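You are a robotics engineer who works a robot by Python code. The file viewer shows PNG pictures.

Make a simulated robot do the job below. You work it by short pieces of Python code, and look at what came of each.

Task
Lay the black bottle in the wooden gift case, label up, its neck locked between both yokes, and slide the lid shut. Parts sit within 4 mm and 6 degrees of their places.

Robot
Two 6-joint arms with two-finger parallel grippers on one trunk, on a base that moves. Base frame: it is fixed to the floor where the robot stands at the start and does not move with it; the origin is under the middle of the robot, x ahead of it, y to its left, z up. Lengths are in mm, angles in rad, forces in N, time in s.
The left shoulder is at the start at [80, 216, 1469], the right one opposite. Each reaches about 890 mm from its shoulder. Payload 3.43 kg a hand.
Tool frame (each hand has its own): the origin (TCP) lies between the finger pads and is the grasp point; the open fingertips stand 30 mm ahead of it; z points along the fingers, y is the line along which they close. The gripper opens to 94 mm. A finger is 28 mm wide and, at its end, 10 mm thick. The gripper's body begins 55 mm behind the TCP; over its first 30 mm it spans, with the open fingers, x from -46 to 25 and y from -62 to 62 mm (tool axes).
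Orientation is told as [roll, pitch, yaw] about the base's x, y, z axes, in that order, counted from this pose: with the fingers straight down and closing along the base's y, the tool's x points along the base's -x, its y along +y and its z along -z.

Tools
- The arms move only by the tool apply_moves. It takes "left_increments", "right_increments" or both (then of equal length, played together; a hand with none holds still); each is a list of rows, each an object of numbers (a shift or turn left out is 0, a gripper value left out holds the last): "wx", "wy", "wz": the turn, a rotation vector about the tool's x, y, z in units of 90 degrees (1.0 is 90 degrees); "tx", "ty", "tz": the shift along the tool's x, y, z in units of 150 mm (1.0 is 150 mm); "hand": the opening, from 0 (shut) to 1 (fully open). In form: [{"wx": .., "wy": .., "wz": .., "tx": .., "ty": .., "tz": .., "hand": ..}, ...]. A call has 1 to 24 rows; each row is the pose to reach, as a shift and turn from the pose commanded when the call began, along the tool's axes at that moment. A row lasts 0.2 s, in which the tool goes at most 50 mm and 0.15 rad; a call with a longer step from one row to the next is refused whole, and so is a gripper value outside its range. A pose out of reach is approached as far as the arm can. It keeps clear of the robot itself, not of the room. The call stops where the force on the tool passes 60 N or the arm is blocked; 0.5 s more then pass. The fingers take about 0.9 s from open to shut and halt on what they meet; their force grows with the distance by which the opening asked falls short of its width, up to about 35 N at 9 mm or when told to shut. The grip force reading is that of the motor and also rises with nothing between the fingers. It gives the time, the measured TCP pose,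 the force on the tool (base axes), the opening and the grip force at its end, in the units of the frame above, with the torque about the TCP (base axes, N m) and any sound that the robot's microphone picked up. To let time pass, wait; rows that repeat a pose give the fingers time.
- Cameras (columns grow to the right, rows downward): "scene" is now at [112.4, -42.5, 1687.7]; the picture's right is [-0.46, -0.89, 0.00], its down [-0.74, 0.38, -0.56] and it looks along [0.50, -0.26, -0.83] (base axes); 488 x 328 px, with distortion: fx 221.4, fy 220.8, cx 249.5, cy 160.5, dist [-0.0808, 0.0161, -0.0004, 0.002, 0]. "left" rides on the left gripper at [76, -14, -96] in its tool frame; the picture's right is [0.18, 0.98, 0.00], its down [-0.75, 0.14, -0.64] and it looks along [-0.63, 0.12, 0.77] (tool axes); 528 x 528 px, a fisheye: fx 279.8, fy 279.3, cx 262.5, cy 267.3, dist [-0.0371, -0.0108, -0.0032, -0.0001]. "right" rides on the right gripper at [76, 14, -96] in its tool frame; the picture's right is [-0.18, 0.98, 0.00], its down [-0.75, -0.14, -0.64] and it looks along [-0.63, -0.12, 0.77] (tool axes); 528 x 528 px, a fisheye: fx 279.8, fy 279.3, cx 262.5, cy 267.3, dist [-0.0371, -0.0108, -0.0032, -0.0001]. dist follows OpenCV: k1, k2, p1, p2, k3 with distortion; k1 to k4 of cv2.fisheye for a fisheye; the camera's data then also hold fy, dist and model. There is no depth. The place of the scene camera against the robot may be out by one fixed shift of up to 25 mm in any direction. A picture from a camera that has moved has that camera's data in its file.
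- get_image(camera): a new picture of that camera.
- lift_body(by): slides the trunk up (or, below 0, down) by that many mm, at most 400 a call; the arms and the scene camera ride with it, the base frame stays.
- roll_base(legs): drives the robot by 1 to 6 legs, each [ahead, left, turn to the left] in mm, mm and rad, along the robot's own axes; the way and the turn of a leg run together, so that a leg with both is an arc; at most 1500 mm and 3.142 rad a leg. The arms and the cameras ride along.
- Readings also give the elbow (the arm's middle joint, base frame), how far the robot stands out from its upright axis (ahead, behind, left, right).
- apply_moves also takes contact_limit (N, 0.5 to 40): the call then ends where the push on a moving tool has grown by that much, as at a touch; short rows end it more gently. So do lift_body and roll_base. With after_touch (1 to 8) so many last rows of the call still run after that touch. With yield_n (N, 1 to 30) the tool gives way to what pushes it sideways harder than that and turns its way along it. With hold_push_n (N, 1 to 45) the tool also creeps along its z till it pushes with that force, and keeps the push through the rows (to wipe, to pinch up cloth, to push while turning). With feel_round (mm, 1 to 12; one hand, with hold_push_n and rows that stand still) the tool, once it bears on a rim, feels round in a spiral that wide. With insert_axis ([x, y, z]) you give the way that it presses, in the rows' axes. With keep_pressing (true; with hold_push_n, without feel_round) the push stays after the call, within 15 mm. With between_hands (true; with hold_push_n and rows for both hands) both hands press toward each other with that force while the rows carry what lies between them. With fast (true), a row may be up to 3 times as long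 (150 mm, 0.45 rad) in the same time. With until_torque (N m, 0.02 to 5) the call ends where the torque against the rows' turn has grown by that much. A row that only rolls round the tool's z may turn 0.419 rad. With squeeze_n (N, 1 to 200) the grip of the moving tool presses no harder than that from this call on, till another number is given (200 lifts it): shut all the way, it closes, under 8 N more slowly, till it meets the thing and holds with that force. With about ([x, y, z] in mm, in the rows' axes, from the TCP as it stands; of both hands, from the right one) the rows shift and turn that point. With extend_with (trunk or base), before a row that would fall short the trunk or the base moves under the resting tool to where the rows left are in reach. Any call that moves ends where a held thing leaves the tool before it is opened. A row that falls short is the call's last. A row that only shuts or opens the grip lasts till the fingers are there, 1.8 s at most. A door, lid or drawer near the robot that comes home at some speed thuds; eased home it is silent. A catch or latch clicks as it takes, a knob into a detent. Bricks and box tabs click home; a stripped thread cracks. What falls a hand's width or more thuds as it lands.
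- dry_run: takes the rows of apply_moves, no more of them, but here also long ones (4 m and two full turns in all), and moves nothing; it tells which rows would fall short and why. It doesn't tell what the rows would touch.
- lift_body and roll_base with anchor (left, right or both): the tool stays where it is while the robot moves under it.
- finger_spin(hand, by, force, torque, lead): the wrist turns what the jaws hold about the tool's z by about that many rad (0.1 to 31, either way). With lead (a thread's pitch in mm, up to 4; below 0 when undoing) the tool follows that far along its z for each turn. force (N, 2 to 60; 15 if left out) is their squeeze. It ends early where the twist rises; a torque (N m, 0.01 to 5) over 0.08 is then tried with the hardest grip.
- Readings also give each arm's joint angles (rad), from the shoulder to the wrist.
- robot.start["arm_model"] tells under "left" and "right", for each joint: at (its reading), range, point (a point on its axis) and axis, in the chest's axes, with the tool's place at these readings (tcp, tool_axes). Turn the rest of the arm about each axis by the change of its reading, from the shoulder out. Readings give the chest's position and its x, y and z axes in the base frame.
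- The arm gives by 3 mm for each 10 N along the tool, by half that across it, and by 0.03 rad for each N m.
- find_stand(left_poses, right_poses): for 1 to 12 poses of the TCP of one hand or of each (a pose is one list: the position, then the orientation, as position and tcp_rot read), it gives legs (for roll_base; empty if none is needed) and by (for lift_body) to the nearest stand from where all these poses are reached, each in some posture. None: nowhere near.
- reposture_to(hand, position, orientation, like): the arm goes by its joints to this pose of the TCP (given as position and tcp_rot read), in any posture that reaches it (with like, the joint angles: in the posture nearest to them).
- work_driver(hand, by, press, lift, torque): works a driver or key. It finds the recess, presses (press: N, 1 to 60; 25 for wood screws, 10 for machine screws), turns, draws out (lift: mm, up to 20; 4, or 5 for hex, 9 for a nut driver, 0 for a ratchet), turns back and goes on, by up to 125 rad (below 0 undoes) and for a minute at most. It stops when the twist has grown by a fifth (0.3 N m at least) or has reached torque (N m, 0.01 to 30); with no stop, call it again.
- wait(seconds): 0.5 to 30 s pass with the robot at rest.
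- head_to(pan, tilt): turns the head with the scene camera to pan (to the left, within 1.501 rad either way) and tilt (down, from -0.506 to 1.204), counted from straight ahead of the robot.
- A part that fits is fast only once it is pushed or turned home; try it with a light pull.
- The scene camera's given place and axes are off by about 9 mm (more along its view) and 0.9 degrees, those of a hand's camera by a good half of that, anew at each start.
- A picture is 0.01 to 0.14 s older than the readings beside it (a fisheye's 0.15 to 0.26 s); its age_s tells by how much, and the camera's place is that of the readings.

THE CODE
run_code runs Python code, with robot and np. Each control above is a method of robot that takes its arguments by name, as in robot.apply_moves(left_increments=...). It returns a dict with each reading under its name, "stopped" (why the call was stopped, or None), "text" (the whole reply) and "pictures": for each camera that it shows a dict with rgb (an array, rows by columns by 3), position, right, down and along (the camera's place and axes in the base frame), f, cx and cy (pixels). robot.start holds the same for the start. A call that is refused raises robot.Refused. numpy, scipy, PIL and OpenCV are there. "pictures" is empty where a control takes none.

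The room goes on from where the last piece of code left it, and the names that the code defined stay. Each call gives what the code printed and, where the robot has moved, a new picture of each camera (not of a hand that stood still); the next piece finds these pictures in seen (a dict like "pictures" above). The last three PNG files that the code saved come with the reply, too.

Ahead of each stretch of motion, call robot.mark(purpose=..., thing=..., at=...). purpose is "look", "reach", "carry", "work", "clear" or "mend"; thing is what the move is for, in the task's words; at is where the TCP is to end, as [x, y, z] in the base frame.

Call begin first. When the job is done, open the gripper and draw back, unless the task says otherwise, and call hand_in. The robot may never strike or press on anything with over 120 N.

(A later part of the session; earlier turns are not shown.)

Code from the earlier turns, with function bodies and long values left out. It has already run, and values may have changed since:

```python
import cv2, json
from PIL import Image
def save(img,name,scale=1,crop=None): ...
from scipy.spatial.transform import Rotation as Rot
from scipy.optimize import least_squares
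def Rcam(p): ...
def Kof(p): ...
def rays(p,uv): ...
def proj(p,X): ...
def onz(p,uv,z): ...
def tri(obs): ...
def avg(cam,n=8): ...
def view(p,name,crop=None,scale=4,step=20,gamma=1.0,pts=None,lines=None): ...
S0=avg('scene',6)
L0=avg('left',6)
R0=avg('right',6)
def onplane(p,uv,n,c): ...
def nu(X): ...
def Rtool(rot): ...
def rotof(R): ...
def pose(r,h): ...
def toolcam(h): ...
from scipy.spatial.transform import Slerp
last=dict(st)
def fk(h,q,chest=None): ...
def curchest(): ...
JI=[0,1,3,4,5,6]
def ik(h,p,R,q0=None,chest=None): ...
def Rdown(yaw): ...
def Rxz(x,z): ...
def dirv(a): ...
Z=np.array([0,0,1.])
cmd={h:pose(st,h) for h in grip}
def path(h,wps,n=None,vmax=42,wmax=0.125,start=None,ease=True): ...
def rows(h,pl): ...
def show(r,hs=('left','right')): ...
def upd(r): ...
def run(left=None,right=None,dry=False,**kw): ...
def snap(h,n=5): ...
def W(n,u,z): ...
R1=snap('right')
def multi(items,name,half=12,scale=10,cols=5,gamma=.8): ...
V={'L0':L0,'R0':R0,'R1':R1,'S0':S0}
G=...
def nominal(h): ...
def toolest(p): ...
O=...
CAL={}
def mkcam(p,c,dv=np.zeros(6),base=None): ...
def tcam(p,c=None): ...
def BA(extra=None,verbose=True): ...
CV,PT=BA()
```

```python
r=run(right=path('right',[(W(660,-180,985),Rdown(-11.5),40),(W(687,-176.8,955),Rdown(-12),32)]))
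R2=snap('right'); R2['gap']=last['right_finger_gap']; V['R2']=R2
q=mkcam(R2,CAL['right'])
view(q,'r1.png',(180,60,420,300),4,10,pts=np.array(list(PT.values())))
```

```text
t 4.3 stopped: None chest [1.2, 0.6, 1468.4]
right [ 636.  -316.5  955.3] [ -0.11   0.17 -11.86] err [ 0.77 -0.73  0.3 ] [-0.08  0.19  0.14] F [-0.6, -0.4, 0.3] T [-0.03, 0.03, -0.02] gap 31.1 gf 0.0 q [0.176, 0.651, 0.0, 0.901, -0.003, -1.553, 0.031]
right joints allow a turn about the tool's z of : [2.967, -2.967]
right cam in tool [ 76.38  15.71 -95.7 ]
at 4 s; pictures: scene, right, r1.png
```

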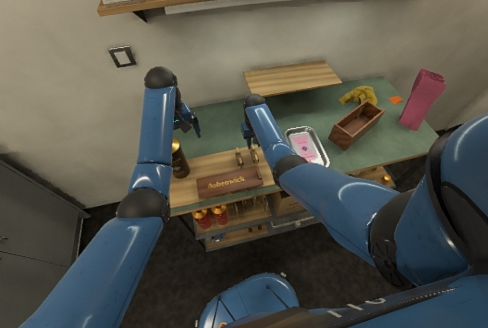

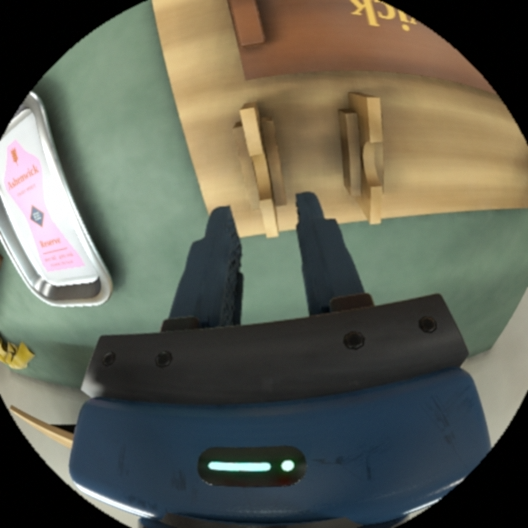

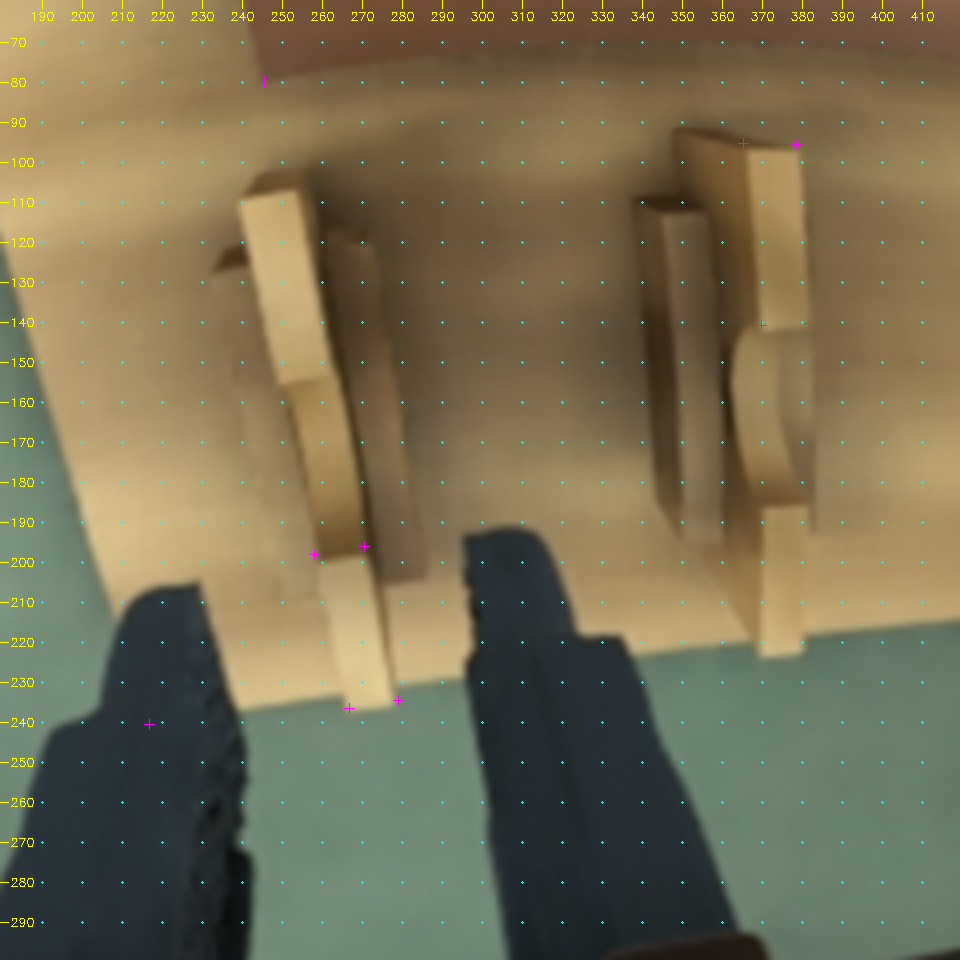

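```python
O['R2']={'lFR':(245.3,80.5),'y1NR':(366,96.3),'y1NL':(379.6,97),'y1nR':(369.5,142),'y1nL':(381.7,141.3),'y2fR':(258.7,200),'y2fL':(271.2,198.5),'y2FR':(266.2,237.7),'y2FL':(277.8,236),
 'y2NR':(239.3,108.7),'y2NL':(253.8,106.7),'y2nR':(249.3,156),'y2nL':(262.5,153.7),'y1fR':(369.7,186.2),'y1fL':(381.3,185.5),'y1FR':(369,223.8),'y1FL':(380,222.7),'h1t':(344.7,112.3),'h1b':(337.3,108.7),'y1b':(347.3,91.3),'h2t':(232.5,127.3),
 'idot':(406,27),'rFL':(263.5,41.5),'rFR':(240,47),'tcrest':(14.5,155.5),'tdiam':(37,215.5)}
O['R1'].update({'h1t':(384.3,209.3),'h1b':(378,200),'y1b':(385.7,189.3),'h2t':(313.7,213.6)})
O['L0'].update({'y2NR':(77.8,87),'y2NL':(82,87.4),'y2nR':(73.7,105.2),'y2nL':(77.7,105.7),'y1fR':(107.3,131.2),'y1fL':(111.6,131.8),'y1FR':(103.7,149.5),'y1FL':(108,150.3)})
G['R2']={'a-':(229.7,204.8),'a+':(295.2,193.2)}
multi([(R2,uv,n) for n,uv in list(O['R2'].items())+list(G['R2'].items())],'m.png',half=10,cols=6)
multi([(L0,uv,n) for n,uv in list(O['L0'].items())],'m2.png',half=10,cols=6)
CV,PT=BA()
for n in PT: print(n,PT[n],nu(PT[n])[0])
print(nu(CV['R2']['toolc'][0]))
```

```text
L0 rms 0.19 dv [-0.33  0.19  0.04] {}
R0 rms 0.23 dv [ 0.22 -0.4   0.09] {}
R1 rms 0.19 dv [ 0.23 -0.22  0.27] {}
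S0 rms 0.29 dv [ 0.02  0.03 -0.02] {'lNR': [0.4, -1.0]}
R2 rms 0.14 dv [-0.15  0.4  -0.39] {}
grip R0 0.36
grip L0 0.43
grip R1 1.12
grip R2 0.43
left [-1.74  5.15  1.17] [-0.3   0.13 -0.54] sd [0.59 0.24 1.14] [0.16 0.1  0.08]
right [-1.61 -2.69 -1.19] [ 0.14 -0.06  0.46] sd [0.59 0.29 1.16] [0.16 0.1  0.08]
scene [-12.71   1.66   4.68] [-0.15  0.01 -0.06] sd [5.36 6.48 3.63] [0.39 0.31 0.18]
g [ 13.93   1.54  30.14  25.27  21.37 -65.36  25.28  38.96 -65.34]
A [ 562.64 -693.5   949.57] [ 694.53 -561.36  949.57]
Ab [ 562.93 -694.41  847.71] [ 695.   -562.2   847.71]
Atop [574.72 -81.14 879.58] [579.03  40.13 879.58]
B [ 462.87 -709.32  951.69] [ 600.23 -597.58  951.69]
Bb [ 463.1  -712.42  849.17] [ 601.11 -600.57  849.17]
C [ 524.91 -988.81  947.96] [ 719.02 -858.07  947.96]
Cb [ 519.25 -975.99  849.  ] [ 710.82 -846.7   849.  ]
D [ 622.08 -966.62  952.45] [ 809.46 -816.16  952.45]
bFR [ 672.75 -375.36  858.74] [ 736.09 -227.28  858.74]
bNR [ 458.81 -327.09  857.58] [ 516.79 -224.55  857.58]
crest [ 657.64   15.94 1025.67] [ 639.95  152.32 1025.67]
diam [657.55  13.09 947.31] [640.46 149.51 947.31]
h1b [ 602.93 -249.78  862.51] [ 641.69 -118.96  862.51]
h1t [ 602.64 -250.18  882.27] [ 641.49 -119.42  882.27]
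h2t [ 588.19 -317.63  880.92] [ 641.38 -188.4   880.92]
idot [ 550.62 -184.63  880.62] [576.98 -66.11 880.62]
lFL [619.87 -37.2  879.42] [614.06  92.49 879.42]
lFR [ 563.41 -298.52  877.63] [ 613.16 -174.85  877.63]
lNL [530.43 -19.15 879.67] [522.82  91.56 879.67]
lNR [ 473.11 -278.58  878.37] [ 520.69 -174.13  878.37]
note [  596.17 -1288.47   842.85] [  851.04 -1136.36   842.85]
rFL [ 544.84 -279.07  891.89] [ 590.95 -159.69  891.89]
rFR [ 542.61 -291.79  889.8 ] [ 591.42 -172.6   889.8 ]
rNL [ 497.71 -268.32  891.39] [ 542.62 -158.98  891.39]
rNR [ 494.95 -280.54  890.94] [ 542.46 -171.5   890.94]
tcrest [ 485.45 -527.72  852.02] [ 584.56 -415.26  852.02]
tdiam [ 559.75 -547.37  852.02] [ 661.33 -419.03  852.02]
y1FL [ 676.83 -249.85  900.02] [ 713.98 -103.67  900.02]
y1FR [ 675.69 -257.56  899.08] [ 714.48 -111.45  899.08]
y1NL [ 594.65 -231.14  900.38] [ 629.71 -102.45  900.38]
y1NR [ 592.68 -239.06  900.15] [ 629.43 -110.62  900.15]
y1b [ 592.56 -239.26  863.32] [ 629.35 -110.83  863.32]
y1fL [ 649.82 -244.    899.97] [ 686.36 -103.56  899.97]
y1fR [ 648.59 -251.52  898.95] [ 686.71 -111.17  898.95]
y1nL [ 621.58 -237.27  900.11] [ 657.32 -102.85  900.11]
y1nR [ 620.05 -244.91  899.99] [ 657.42 -110.64  899.99]
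y2FL [ 661.29 -317.7   900.72] [ 712.9  -173.27  900.72]
y2FR [ 660.32 -325.55  899.61] [ 713.58 -181.15  899.61]
y2NL [ 579.45 -299.24  899.82] [ 629.   -172.22  899.82]
y2NR [ 577.32 -306.52  901.07] [ 628.43 -179.79  901.07]
y2fL [ 634.61 -311.92  900.16] [ 685.59 -173.16  900.16]
y2fR [ 632.82 -319.3   899.95] [ 685.38 -180.75  899.95]
y2nL [ 606.91 -305.81  899.05] [ 657.23 -172.95  899.05]
y2nR [ 605.05 -313.    900.02] [ 656.9  -180.36  900.02]
[[ 687.44 -176.23  954.74]]
at 4 s; pictures: m.png, m2.png
```

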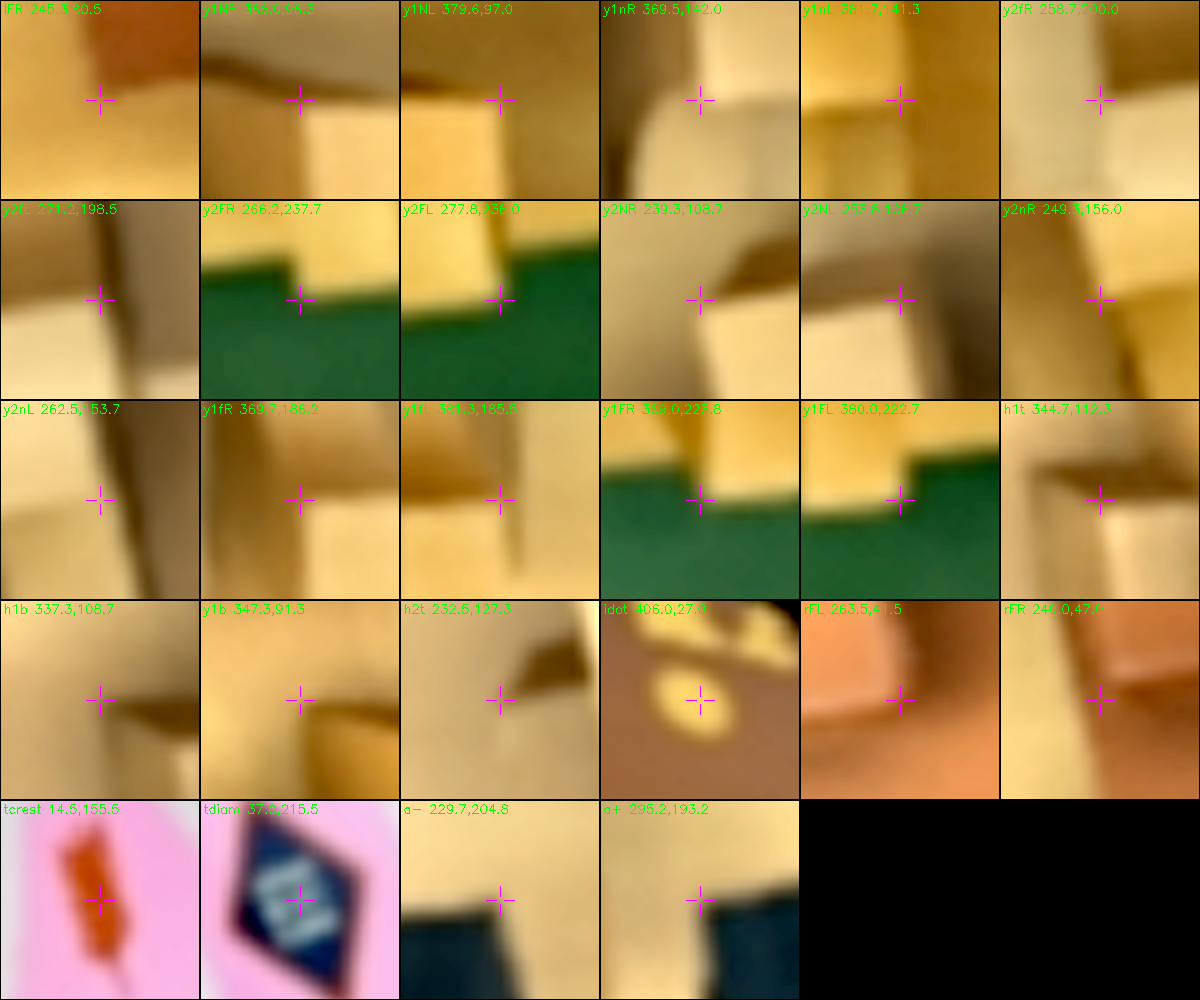

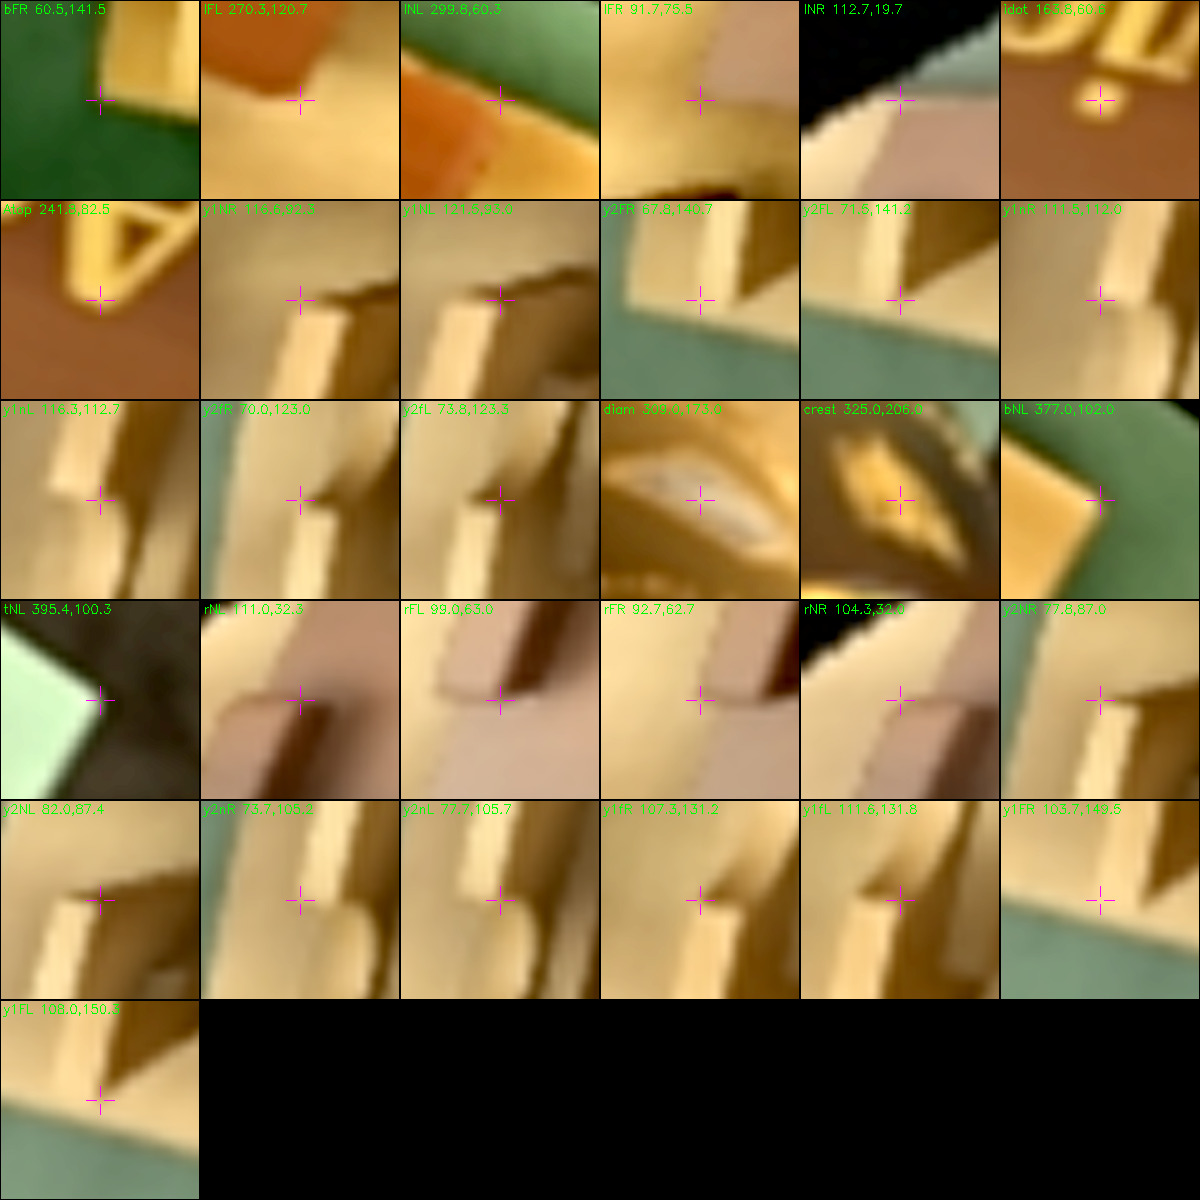

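```python
pg=W(687.2,-177.2,915); Rg=Rdown(-12.8)
robot.mark(purpose='reach',thing='lower yoke',at=pg.tolist())
pl=path('right',[(pg,Rg,22)],n=4)+[(pg,Rg,0.0)]
r=run(right=pl,squeeze_n=25)
print(r['text'])
R3=snap('right'); R3['gap']=last['right_finger_gap']
view(mkcam(R3,CAL['right']),'r1.png',(180,20,420,260),4,10,pts=np.array(list(PT.values())))
```

```text
t 6.6 stopped: None chest [1.4, 0.6, 1468.4]
right [ 636.1 -314.9  913.4] [ -0.06   0.   -12.66] err [ 0.76  1.3  -1.6 ] [-0.06  0.01  0.14] F [0.0, 0.3, -0.7] T [-0.05, -0.03, 0.01] gap 7.4 gf 23.9 q [0.178, 0.688, 0.0, 0.705, 0.0, -1.393, 0.044]
right joints allow a turn about the tool's z of : [2.967, -2.967]
t: 6.6
left_position: [636.5, -47.7, 1142.3]
left_tcp_rot: [0.0, 0.0, -0.001]
left_force: [0.2, 0.2, -0.2]
left_torque: [-0.03, 0.04, -0.01]
left_finger_gap: 93.9
left_grip_force: 0.1
left_joint angles: [-0.442, 0.89, 0.0, 1.044, 0.0, -1.934, 0.442]
left_elbow: [355.7, 83.5, 1270.9]
right_position: [636.1, -314.9, 913.4]
right_tcp_rot: [-0.001, 0.0, -0.221]
right_force: [0.0, 0.3, -0.7]
right_torque: [-0.05, -0.03, 0.01]
right_finger_gap: 7.4
right_grip_force: 23.9
right_joint angles: [0.178, 0.688, 0.0, 0.705, 0.0, -1.393, 0.044]
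right_elbow: [336.4, -261.4, 1212.8]
right joints allow a turn about the tool's z of: [2.967, -2.967]
trunk travel left (down, up): [-800.0, 40.0]
robot x, y, heading: [4.2, 3.0, -0.0]
stands out: [687.0, 333.0, 309.0, 368.0]
chest position: [1.4, 0.6, 1468.4]
chest axes: [[1.0, 0.0, -0.0004], [0.0, 1.0, 0.0001], [0.0004, -0.0001, 1.0]]
head pan, tilt: [-0.476, 0.976]
right cam in tool [ 77.2   12.79 -97.41]
at 7 s; pictures: scene, right, r1.png
```

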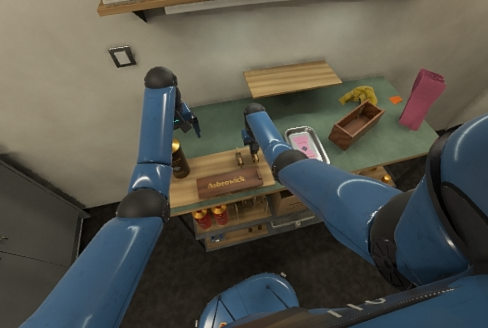

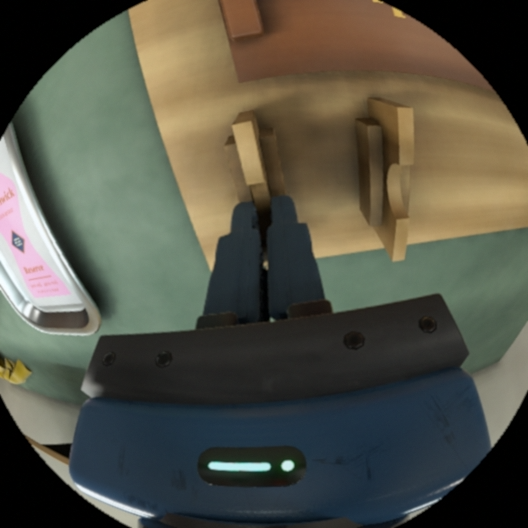

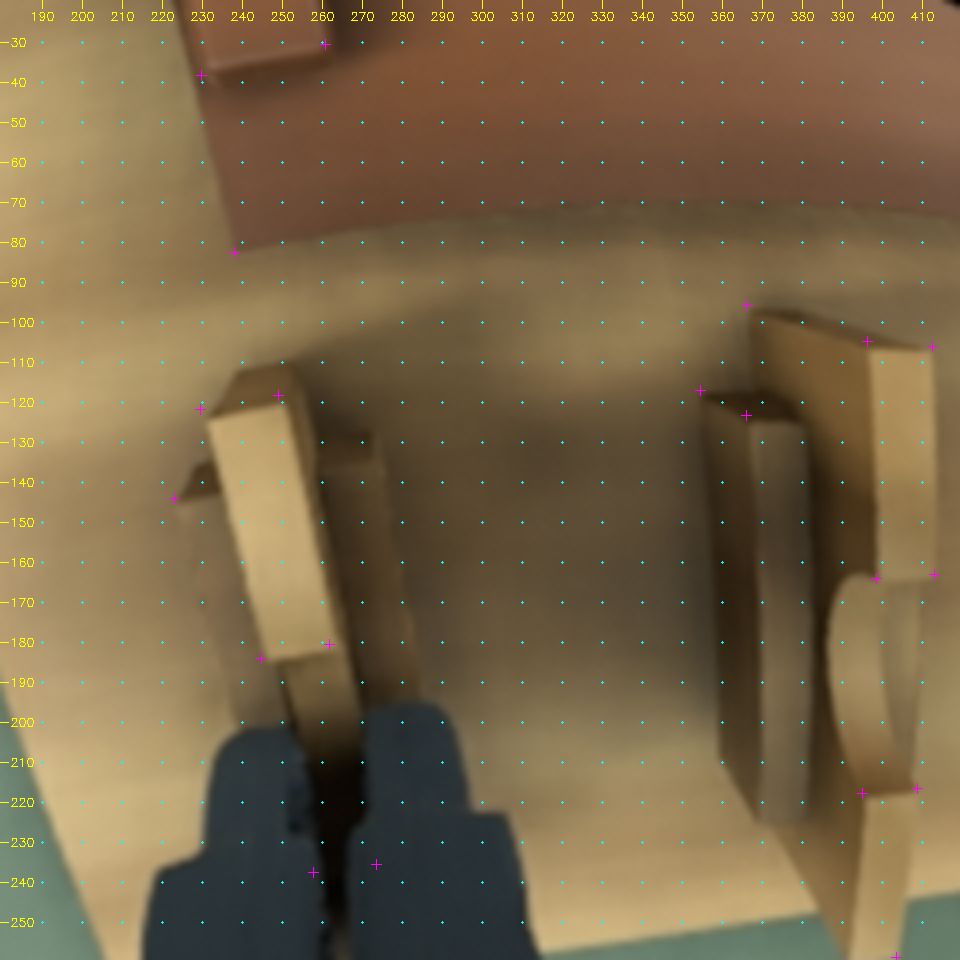

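```python
V['R3']=R3
O['R3']={'lFR':(237.8,82.7),'y1NR':(396.5,106.3),'y1NL':(412.5,107.3),'y1nR':(398.8,164.8),'y1nL':(413,164),'y1fR':(395.7,218.7),'y1fL':(408.3,217.5),'h1t':(366.7,124.5),'h1b':(354.3,118),'y1b':(367,97)}
CV,PT=BA(verbose=False)
def circ(c,r,z,n=48): a=np.linspace(0,2*np.pi,n+1); return np.c_[c[0]+r*np.cos(a),c[1]+r*np.sin(a),np.full(n+1,z)]
def dline(p,uv,c):
    d=rays(p,uv)[:,:2]; d/=np.linalg.norm(d,axis=1)[:,None]; w=np.array(c)-p['position'][:2]; return abs(d[:,0]*w[1]-d[:,1]*w[0])
def dcirc(p,uv,c,z): return np.linalg.norm(onz(p,uv,z)[:,:2]-np.array(c),axis=1)
def fb(x):
    c=x[:2];R,z1,z4,rc=x[2:6]; l=CV['L0']
    return np.r_[dline(l,[(262.3,180),(261,215),(260.3,240),(320,178),(333,204)],c)-R,
      dline(CV['R0'],[(470,352),(481,383),(491,412),(498,332),(511,363),(521,393)],c)-R,
      dline(CV['R1'],[(511,243),(523,259)],c)-R,
      dcirc(l,[(260.3,250),(266,234),(280,221.5),(305,214.5),(325,217),(341,228),(268,271),(285,282)],c,z1)-R,
      dcirc(l,[(293,303),(300,293),(315,287.7),(330,291),(336,300),(330,312),(313,318),(297,313)],c,z4)-rc]
s=least_squares(fb,[690,-2,35,1050,1115,15]); print(s.x,s.fun)
bc=s.x[:2]; bR,z1,z4,rc=s.x[2:]
for n in('diam','crest'):
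    d=PT[n][:2]-bc; print(n,np.degrees(np.arctan2(d[1],d[0])),np.linalg.norm(d))
for z in (1065,1070,1075,1080): print('neck',z,dcirc(CV['L0'],[(288.5,261),(295,250.5),(308,246.5),(320,250),(325.5,259)],bc,z))
for z in (1090,1095,1100): print('capbot',z,dcirc(CV['L0'],[(291,282),(297,272.5),(312,267.5),(325,270.5)],bc,z))
view(CV['L0'],'l1.png',(240,135,360,330),6,10,lines=[circ(bc,bR,860),circ(bc,bR,z1),circ(bc,rc,z4)])
```

```text
left [-1.68  5.16  1.22] [-0.33  0.12 -0.55] sd [0.57 0.24 1.14] [0.15 0.1  0.08]
right [-1.56 -2.7  -1.14] [ 0.1  -0.05  0.47] sd [0.58 0.28 1.15] [0.14 0.1  0.08]
scene [-12.66   1.67   4.63] [-0.14  0.01 -0.05] sd [5.35 6.47 3.62] [0.39 0.31 0.18]
g [ 13.93   1.54  30.13  25.33  21.37 -65.35  25.34  38.95 -65.33]
[ 697.07    7.16   39.17 1044.27 1104.13   15.93] [-0.51  0.3   0.5  -1.09 -0.09 -1.01  1.25 -0.82  2.6   0.61 -0.39 -0.32
  0.98  0.37  0.48  0.08 -0.7  -0.56 -0.83 -0.31 -0.56 -0.14  0.22  0.3
 -0.21 -0.33  0.24  0.29 -0.37]
diam 171.51355397432627 39.84694758842489
crest 167.51206407769826 40.343453861275876
neck 1065 [18.42 21.78 22.   19.97 16.14]
neck 1070 [20.87 25.31 25.73 23.13 17.86]
neck 1075 [23.78 28.91 29.47 26.49 20.32]
neck 1080 [26.99 32.56 33.21 29.99 23.3 ]
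capbot 1090 [18.58 21.7  22.16 20.41]
capbot 1095 [21.62 25.77 26.52 24.16]
capbot 1100 [25.19 29.96 30.9  28.17]
at 7 s; pictures: l1.png
```

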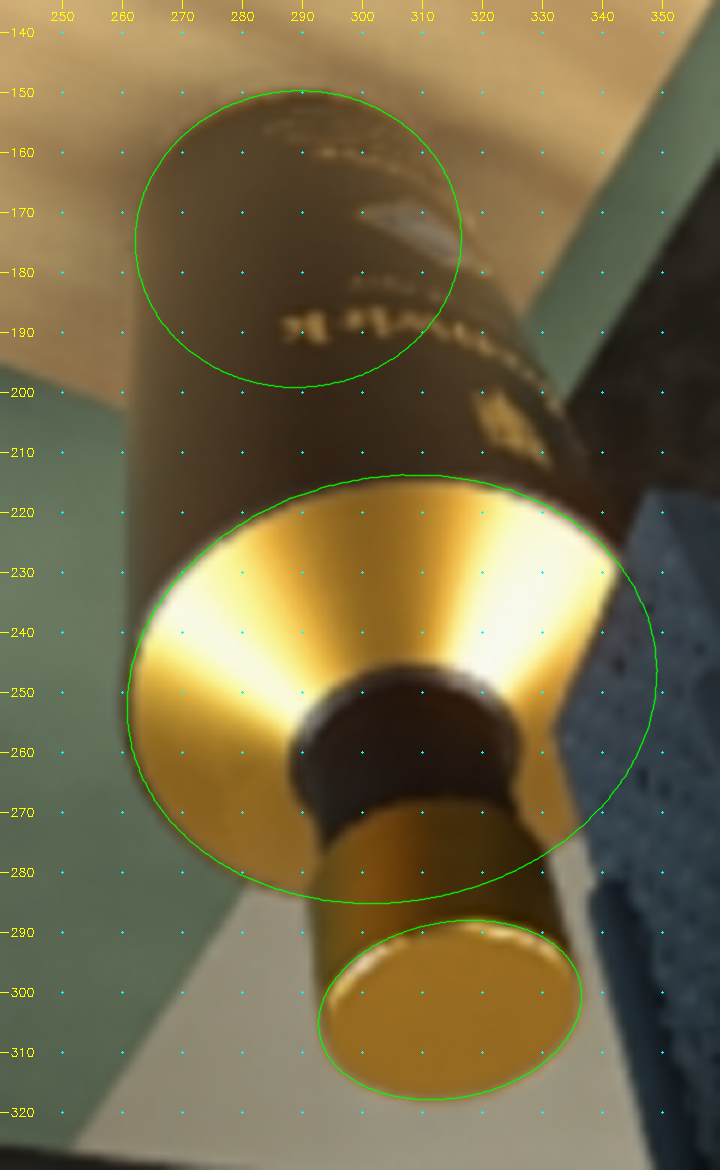

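```python
s_=CV['S0']
view(s_,'s1.png',(385,55,460,145),11,10,gamma=.7)
b=onz(s_,[(398.5,122),(416,130)],850); print(b,nu(b))
for z in (1080,1100,1120,1140,1160): print(z,onz(s_,[(421,67.5),(442.5,75),(445.5,85),(424,76)],z).round(0).tolist())
print('shelf',tri([(s_,(341,82)),(CV['R1'],(48,409)),(CV['R2'],(11,407))]))
X=tri([(s_,(341,82)),(CV['R1'],(48,409)),(CV['R2'],(11,407))])[0]; print(nu(X), nu(onz(s_,[(252.5,97)],X[2])))
print('cloth',nu(onz(s_,[(338,99),(343,104),(376,103),(372,87),(360,85)],870)))
print('table edge',nu(onz(CV['R1'],[(0,157),(120,94),(300,53),(480,86)],850)))
```

```text
[[  473.89 -1109.44   850.  ]
 [  389.88 -1151.08   850.  ]] [[  694.2   -986.67   850.  ]
 [  620.68 -1044.86   850.  ]]
1080 [[586.0, -1226.0, 1080.0], [497.0, -1276.0, 1080.0], [440.0, -1216.0, 1080.0], [532.0, -1178.0, 1080.0]]
1100 [[571.0, -1186.0, 1100.0], [485.0, -1235.0, 1100.0], [430.0, -1177.0, 1100.0], [518.0, -1140.0, 1100.0]]
1120 [[555.0, -1147.0, 1120.0], [472.0, -1193.0, 1120.0], [419.0, -1138.0, 1120.0], [505.0, -1102.0, 1120.0]]
1140 [[540.0, -1107.0, 1140.0], [460.0, -1152.0, 1140.0], [408.0, -1099.0, 1140.0], [491.0, -1064.0, 1140.0]]
1160 [[524.0, -1068.0, 1160.0], [447.0, -1111.0, 1160.0], [398.0, -1059.0, 1160.0], [477.0, -1026.0, 1160.0]]
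shelf (array([ 727.22, -853.58, 1011.8 ]), [array([0.3, 0.4]), array([0.2, 0.2]), array([0.5, 0.8])])
[[ 888.79 -683.73 1011.8 ]] [[ 892.55 -230.29 1011.8 ]]
cloth [[ 919.82 -733.24  870.  ]
 [ 875.92 -740.26  870.  ]
 [ 838.28 -928.88  870.  ]
 [ 967.81 -988.65  870.  ]
 [1001.46 -926.45  870.  ]]
table edge [[ 484.3  -572.04  850.  ]
 [ 497.42 -350.09  850.  ]
 [ 495.24 -184.12  850.  ]
 [ 500.73   21.25  850.  ]]
at 7 s; pictures: s1.png
```

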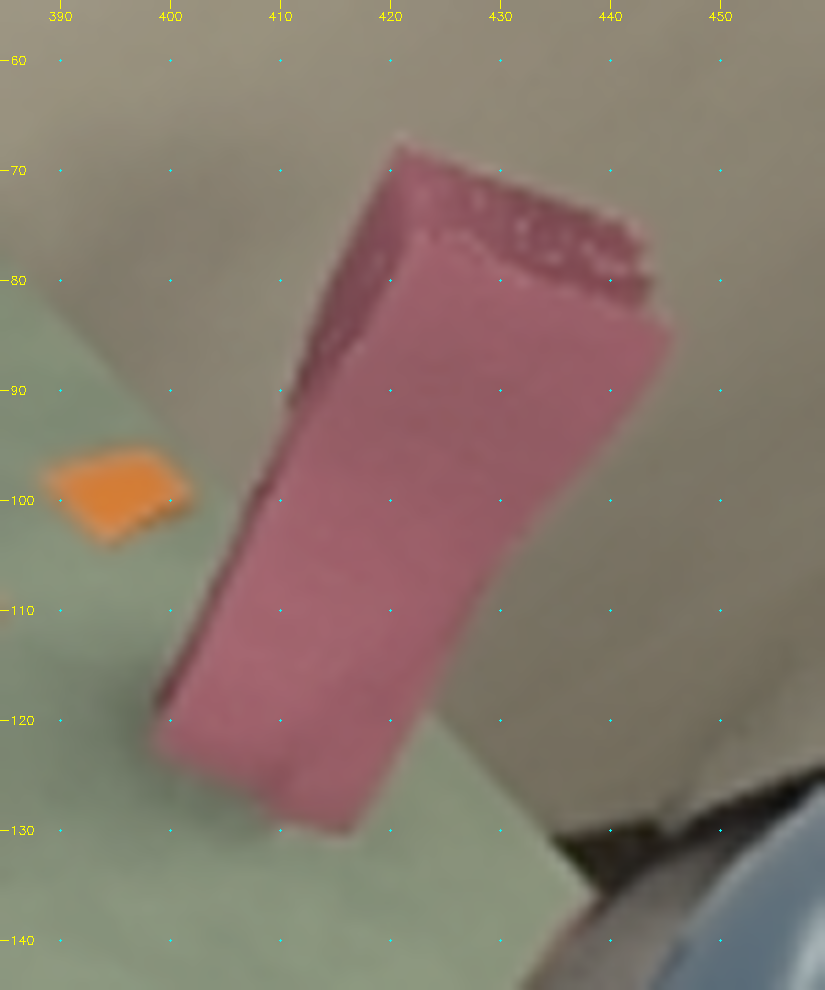

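```python
robot.mark(purpose='carry',thing='lower yoke',at=[600,-230,1050])
r=run(right=path('right',[(pg+Z*45,Rg),((622,-290,1020),Rdown(-2)),((600,-230,1050),Rdown(15))]))
R4=snap('right'); R4['gap']=last['right_finger_gap']
def iktrace(h,pl,q0=None,chest=None,every=1):
    q=q0
    for i,(p,R,g) in enumerate(pl):
        q,e=ik(h,p,R,q,chest)
        if i%every==0 or i==len(pl)-1: print(i,p.round(0),q[JI],round(e,1),'elbow',fk(h,q,chest)[2][3].round(0))
    return q
ap=dirv(-11); Rb=Rxz(-Z,ap); cap=np.r_[bc,1092.5]
Rmid=Slerp([0,1],Rot.from_matrix([cmd['left'][1],Rb]))(0.5).as_matrix()
plL=path('left',[((592,-5,1130),Rmid,75),(cap-ap*110,Rb,60)])
q=iktrace('left',plL); iktrace('left',[(cap-ap*d,Rb,0) for d in (80,50,12)]+[(cap-ap*12+Z*50,Rb,0)],q)
run(left=plL,dry=True)
view(R4,'r1.png',(180,60,330,230),6,10)
```

```text
t 8.6 stopped: None chest [1.3, 0.8, 1468.4]
right [ 599.3 -229.3 1047.6] [-0.11  0.29 15.01] err [-0.7  0.7 -2.4] [-0.18  0.25  0.01] F [0.0, 0.9, 0.2] T [0.01, 0.02, -0.01] gap 7.3 gf 24.5 q [0.024, 0.517, 0.0, 1.428, -0.002, -1.948, -0.286]
right joints allow a turn about the tool's z of : [3.142, -2.618]
right cam in tool [ 77.12  14.04 -97.24]
0 [ 633.  -45. 1142.] [-0.45  0.85  1.13 -0.02 -1.93  0.44] 0.0 elbow [ 348.   88. 1256.]
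1 [ 626.  -40. 1142.] [-0.46  0.76  1.28 -0.05 -1.92  0.42] 0.0 elbow [ 330.   94. 1233.]
2 [ 616.  -33. 1141.] [-0.47  0.66  1.45 -0.09 -1.88  0.4 ] 0.0 elbow [ 307.  103. 1206.]
3 [ 608.  -26. 1139.] [-0.48  0.57  1.59 -0.13 -1.81  0.39] 0.0 elbow [ 282.  112. 1183.]
4 [ 601.  -20. 1137.] [-0.49  0.48  1.71 -0.17 -1.72  0.37] 0.0 elbow [ 258.  123. 1164.]
5 [ 596.  -14. 1134.] [-0.5   0.39  1.8  -0.21 -1.61  0.36] 0.0 elbow [ 234.  134. 1148.]
6 [ 593.   -8. 1131.] [-0.5   0.31  1.86 -0.24 -1.48  0.36] 0.0 elbow [ 210.  146. 1135.]
7 [ 592.   -2. 1128.] [-0.5   0.24  1.9  -0.28 -1.33  0.37] 0.0 elbow [ 188.  158. 1125.]
8 [ 591.    3. 1125.] [-0.5   0.17  1.92 -0.32 -1.17  0.38] 0.0 elbow [ 166.  170. 1117.]
9 [ 590.    9. 1120.] [-0.5   0.1   1.92 -0.37 -0.99  0.41] 0.0 elbow [ 146.  181. 1112.]
10 [ 590.   14. 1114.] [-0.49  0.05  1.89 -0.43 -0.8   0.47] 0.0 elbow [ 128.  191. 1108.]
11 [ 589.   19. 1108.] [-0.48  0.    1.85 -0.55 -0.61  0.56] 0.0 elbow [ 114.  199. 1106.]
12 [ 589.   23. 1101.] [-0.47 -0.03  1.78 -0.75 -0.43  0.76] 0.0 elbow [ 105.  204. 1105.]
13 [ 589.   27. 1095.] [-0.46 -0.04  1.72 -1.06 -0.31  1.06] 0.0 elbow [ 101.  207. 1105.]
14 [ 589.   28. 1092.] [-0.45 -0.04  1.69 -1.29 -0.27  1.28] 0.0 elbow [ 101.  207. 1105.]
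0 [ 619.   22. 1092.] [-0.43  0.04  1.6  -1.3  -0.25  1.29] 0.0 elbow [ 127.  195. 1108.]
1 [ 648.   17. 1092.] [-0.41  0.12  1.5  -1.35 -0.23  1.34] 0.0 elbow [ 155.  184. 1113.]
2 [ 685.    9. 1092.] [-0.4   0.23  1.36 -1.49 -0.2   1.49] 0.0 elbow [ 190.  171. 1124.]
3 [ 685.    9. 1142.] [-0.39  0.23  1.52 -0.87 -0.27  0.85] 0.0 elbow [ 189.  171. 1124.]
every row is in reach
at 9 s; pictures: scene, right, r1.png
```

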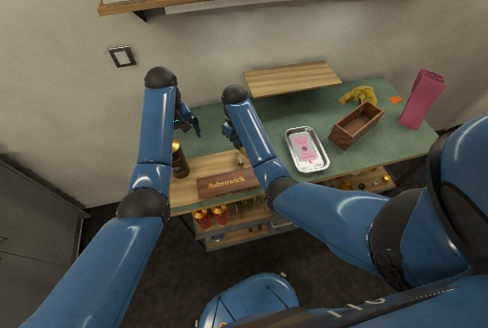

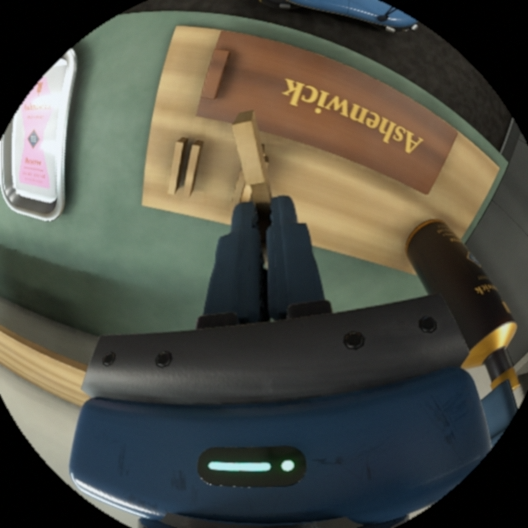

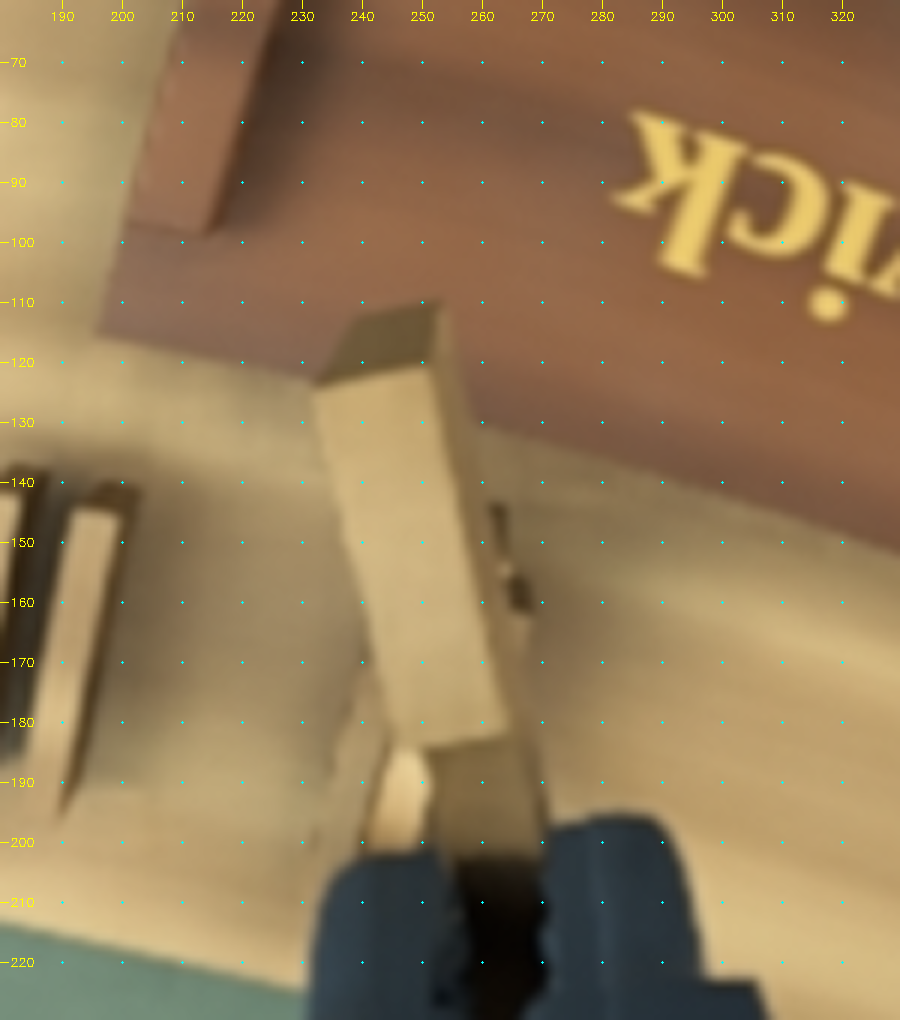

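```python
robot.mark(purpose='reach',thing='black bottle',at=(cap-ap*12).tolist())
r=run(left=plL)
L1=snap('left'); L1['gap']=last['left_finger_gap']; V['L1']=L1; V['R4']=R4
R4b=snap('right')
view(mkcam(L1,CAL['left']),'l1.png',(160,0,380,300),4,10,lines=[circ(bc,bR,z1),circ(bc,rc,z4)],pts=[PT['crest']],gamma=.7)
view(mkcam(R4,CAL['right']),'r1.png',(380,200,528,440),4,10,lines=[circ(bc,bR,860),circ(bc,bR,z1),circ(bc,rc,z4)],gamma=.7)
```

```text
t 12.1 stopped: None chest [1.1, 0.5, 1468.4]
left [ 588.1   28.1 1091.9] [ 13.41 -89.95 -24.18] err [-0.99 -0.05 -0.6 ] [0.02 0.04 0.23] F [0.9, -0.2, -0.2] T [-0.03, 0.02, -0.02] gap 60.7 gf 0.0 q [-0.454, -0.042, 0.0, 1.691, -1.285, -0.278, 1.274]
left joints allow a turn about the tool's z of : [4.189, -1.745]
left cam in tool [ 76.67 -15.03 -96.54]
right cam in tool [ 77.03  14.13 -97.52]
at 12 s; pictures: scene, left, l1.png, r1.png
```

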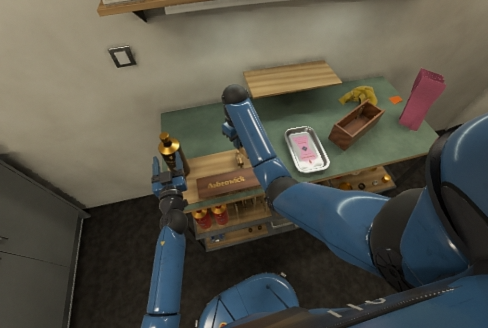

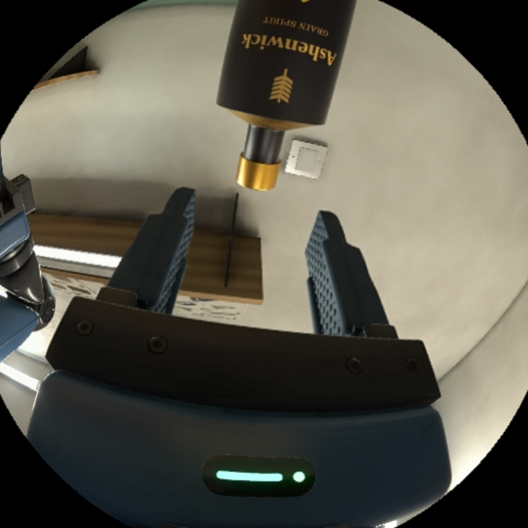

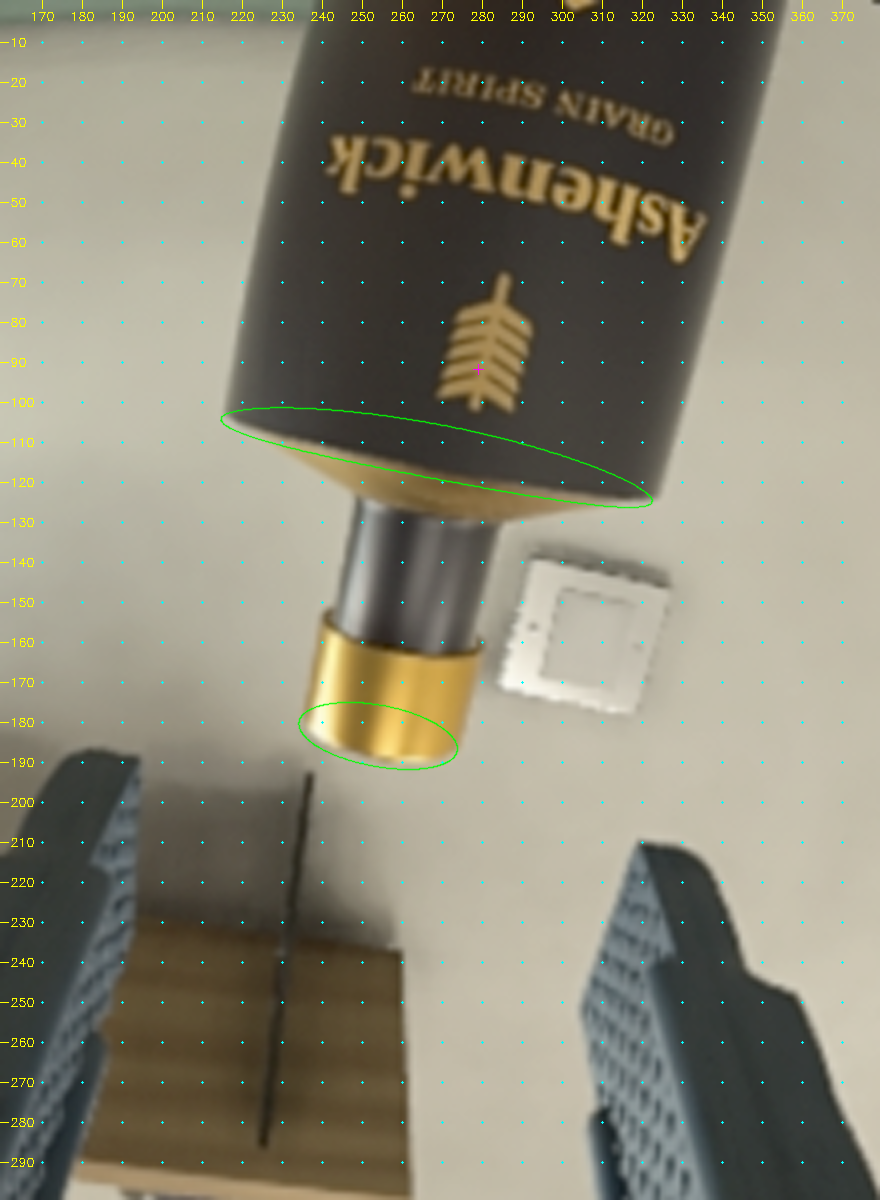

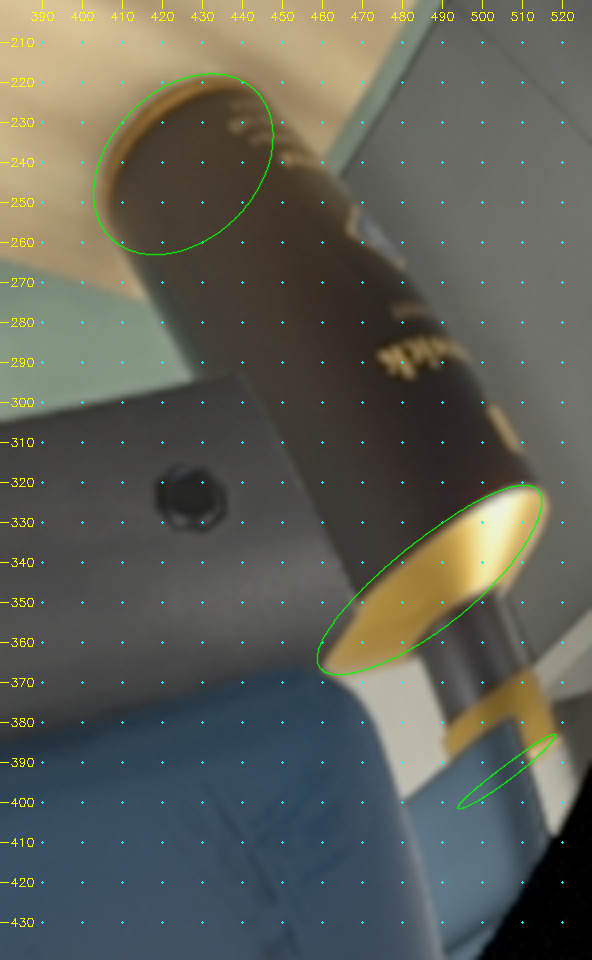

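```python
O['R4']={'idot':(317.6,110.4),'lFR':(195.3,115.3),'bFR':(141.5,205),'bNR':(175.5,25.5),'lNR':(221,30.5),'lFL':(427.5,194.5),'lNL':(458.5,133),'bNL':(502,169),'tNL':(509,168.5)}
G['L1']={'a-':(194.5,189.3),'a+':(319.3,209.3),'b+':(304.7,251.5)}
multi([(R4b,uv,n) for n,uv in list(O['R4'].items())],'m.png',half=10,cols=5)
view(R4b,'r1.png',(450,310,528,420),8,10,gamma=.7)
```

```text
at 12 s; pictures: m.png, r1.png
```

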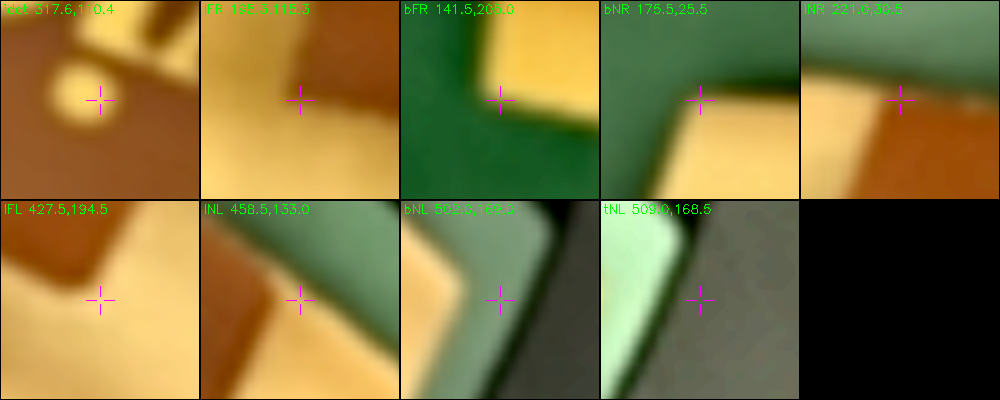

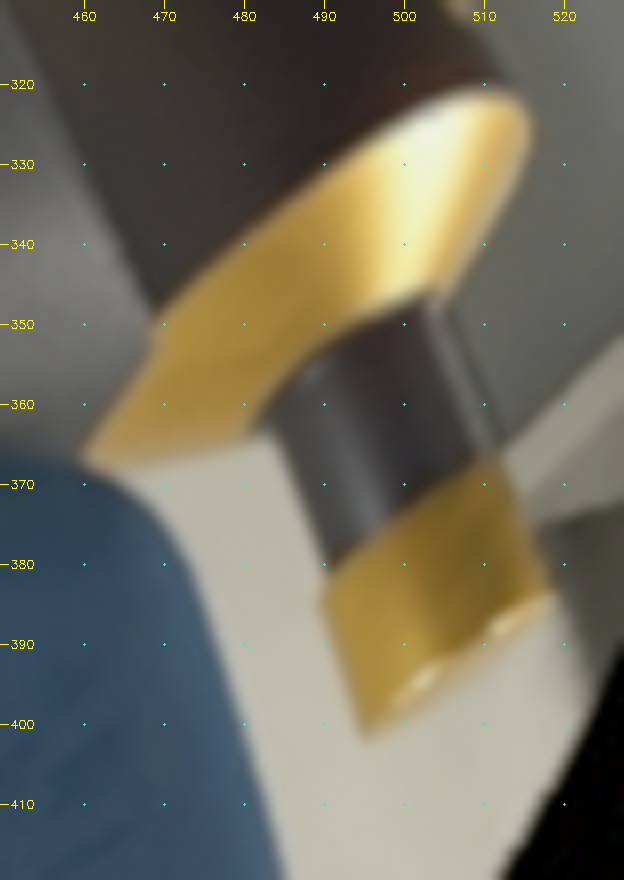

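```python
def shift(a,b,crop):
    x0,y0,x1,y1=crop; A=cv2.cvtColor(a['rgb'],cv2.COLOR_RGB2GRAY)[y0:y1,x0:x1].astype(np.float32); B=cv2.cvtColor(b['rgb'],cv2.COLOR_RGB2GRAY)[y0:y1,x0:x1].astype(np.float32)
    M=np.eye(2,3,dtype=np.float32); _,M=cv2.findTransformECC(A,B,M,cv2.MOTION_TRANSLATION,(3,100,1e-6),None,3); return M[:,2]
L1b=snap('left'); print('L1 vs now',shift(L1,L1b,(200,20,350,180)), 'seen',shift(L1,seen['left'],(200,20,350,180)), L1['position'],L1b['position'])
print('R4 vs R4b',shift(R4,R4b,(280,70,430,160)),R4['position'],R4b['position'],Rot.from_matrix(Rcam(R4b)@Rcam(R4).T).as_rotvec()*1000, 'gripper',shift(R4,R4b,(300,300,450,360)))
print(r['pictures'].keys())
```

```text
left cam in tool [ 76.67 -15.03 -96.54]
L1 vs now [-0.  0.] seen [-0. -0.] [ 490.4   31.4 1015.3] [ 490.4   31.4 1015.3]
R4 vs R4b [-1.47 -0.55] [ 521.6 -235.4 1145.2] [ 521.7 -235.9 1145.2] [ 1.11 -0.04 -1.76] gripper [-0.06 -0.11]
dict_keys([])
at 12 s; pictures: none, as the robot has not moved
```

```python
r=robot.wait(seconds=0.5); upd(r); show(r)
L1c=snap('left'); R4c=snap('right')
print('L',shift(L1,L1c,(200,20,350,180)),L1c['position']-L1['position'],'R',shift(R4b,R4c,(280,70,430,160)),R4c['position']-R4b['position'])
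```

```text
t 12.6 stopped: None chest [1.2, 0.6, 1468.4]
left [ 588.4   28.1 1091.6] [  4.47 -89.95 -15.18] err [-0.69 -0.05 -0.9 ] [0.01 0.04 0.29] F [-0.2, -0.5, -0.2] T [0.0, -0.02, -0.01] gap 60.7 gf 0.1 q [-0.454, -0.042, 0.0, 1.689, -1.29, -0.279, 1.279]
right [ 599.4 -229.7 1047.2] [ 0.    0.29 14.95] err [-0.6  0.3 -2.8] [-0.07  0.28 -0.05] F [-0.3, 0.6, -0.3] T [0.02, 0.0, 0.01] gap 7.3 gf 24.7 q [0.026, 0.517, 0.0, 1.428, -0.002, -1.948, -0.286]
left_mean force : [0.4, -0.25, -0.17]
right_mean force : [0.19, -0.33, -0.01]
left cam in tool [ 76.58 -15.02 -96.53]
right cam in tool [ 77.04  14.13 -97.62]
L [-0.53 -0.19] [ 0.3 -0.1 -0.2] R [-0.07  0.07] [0.1 0.1 0. ]
at 13 s; pictures: scene, left
```

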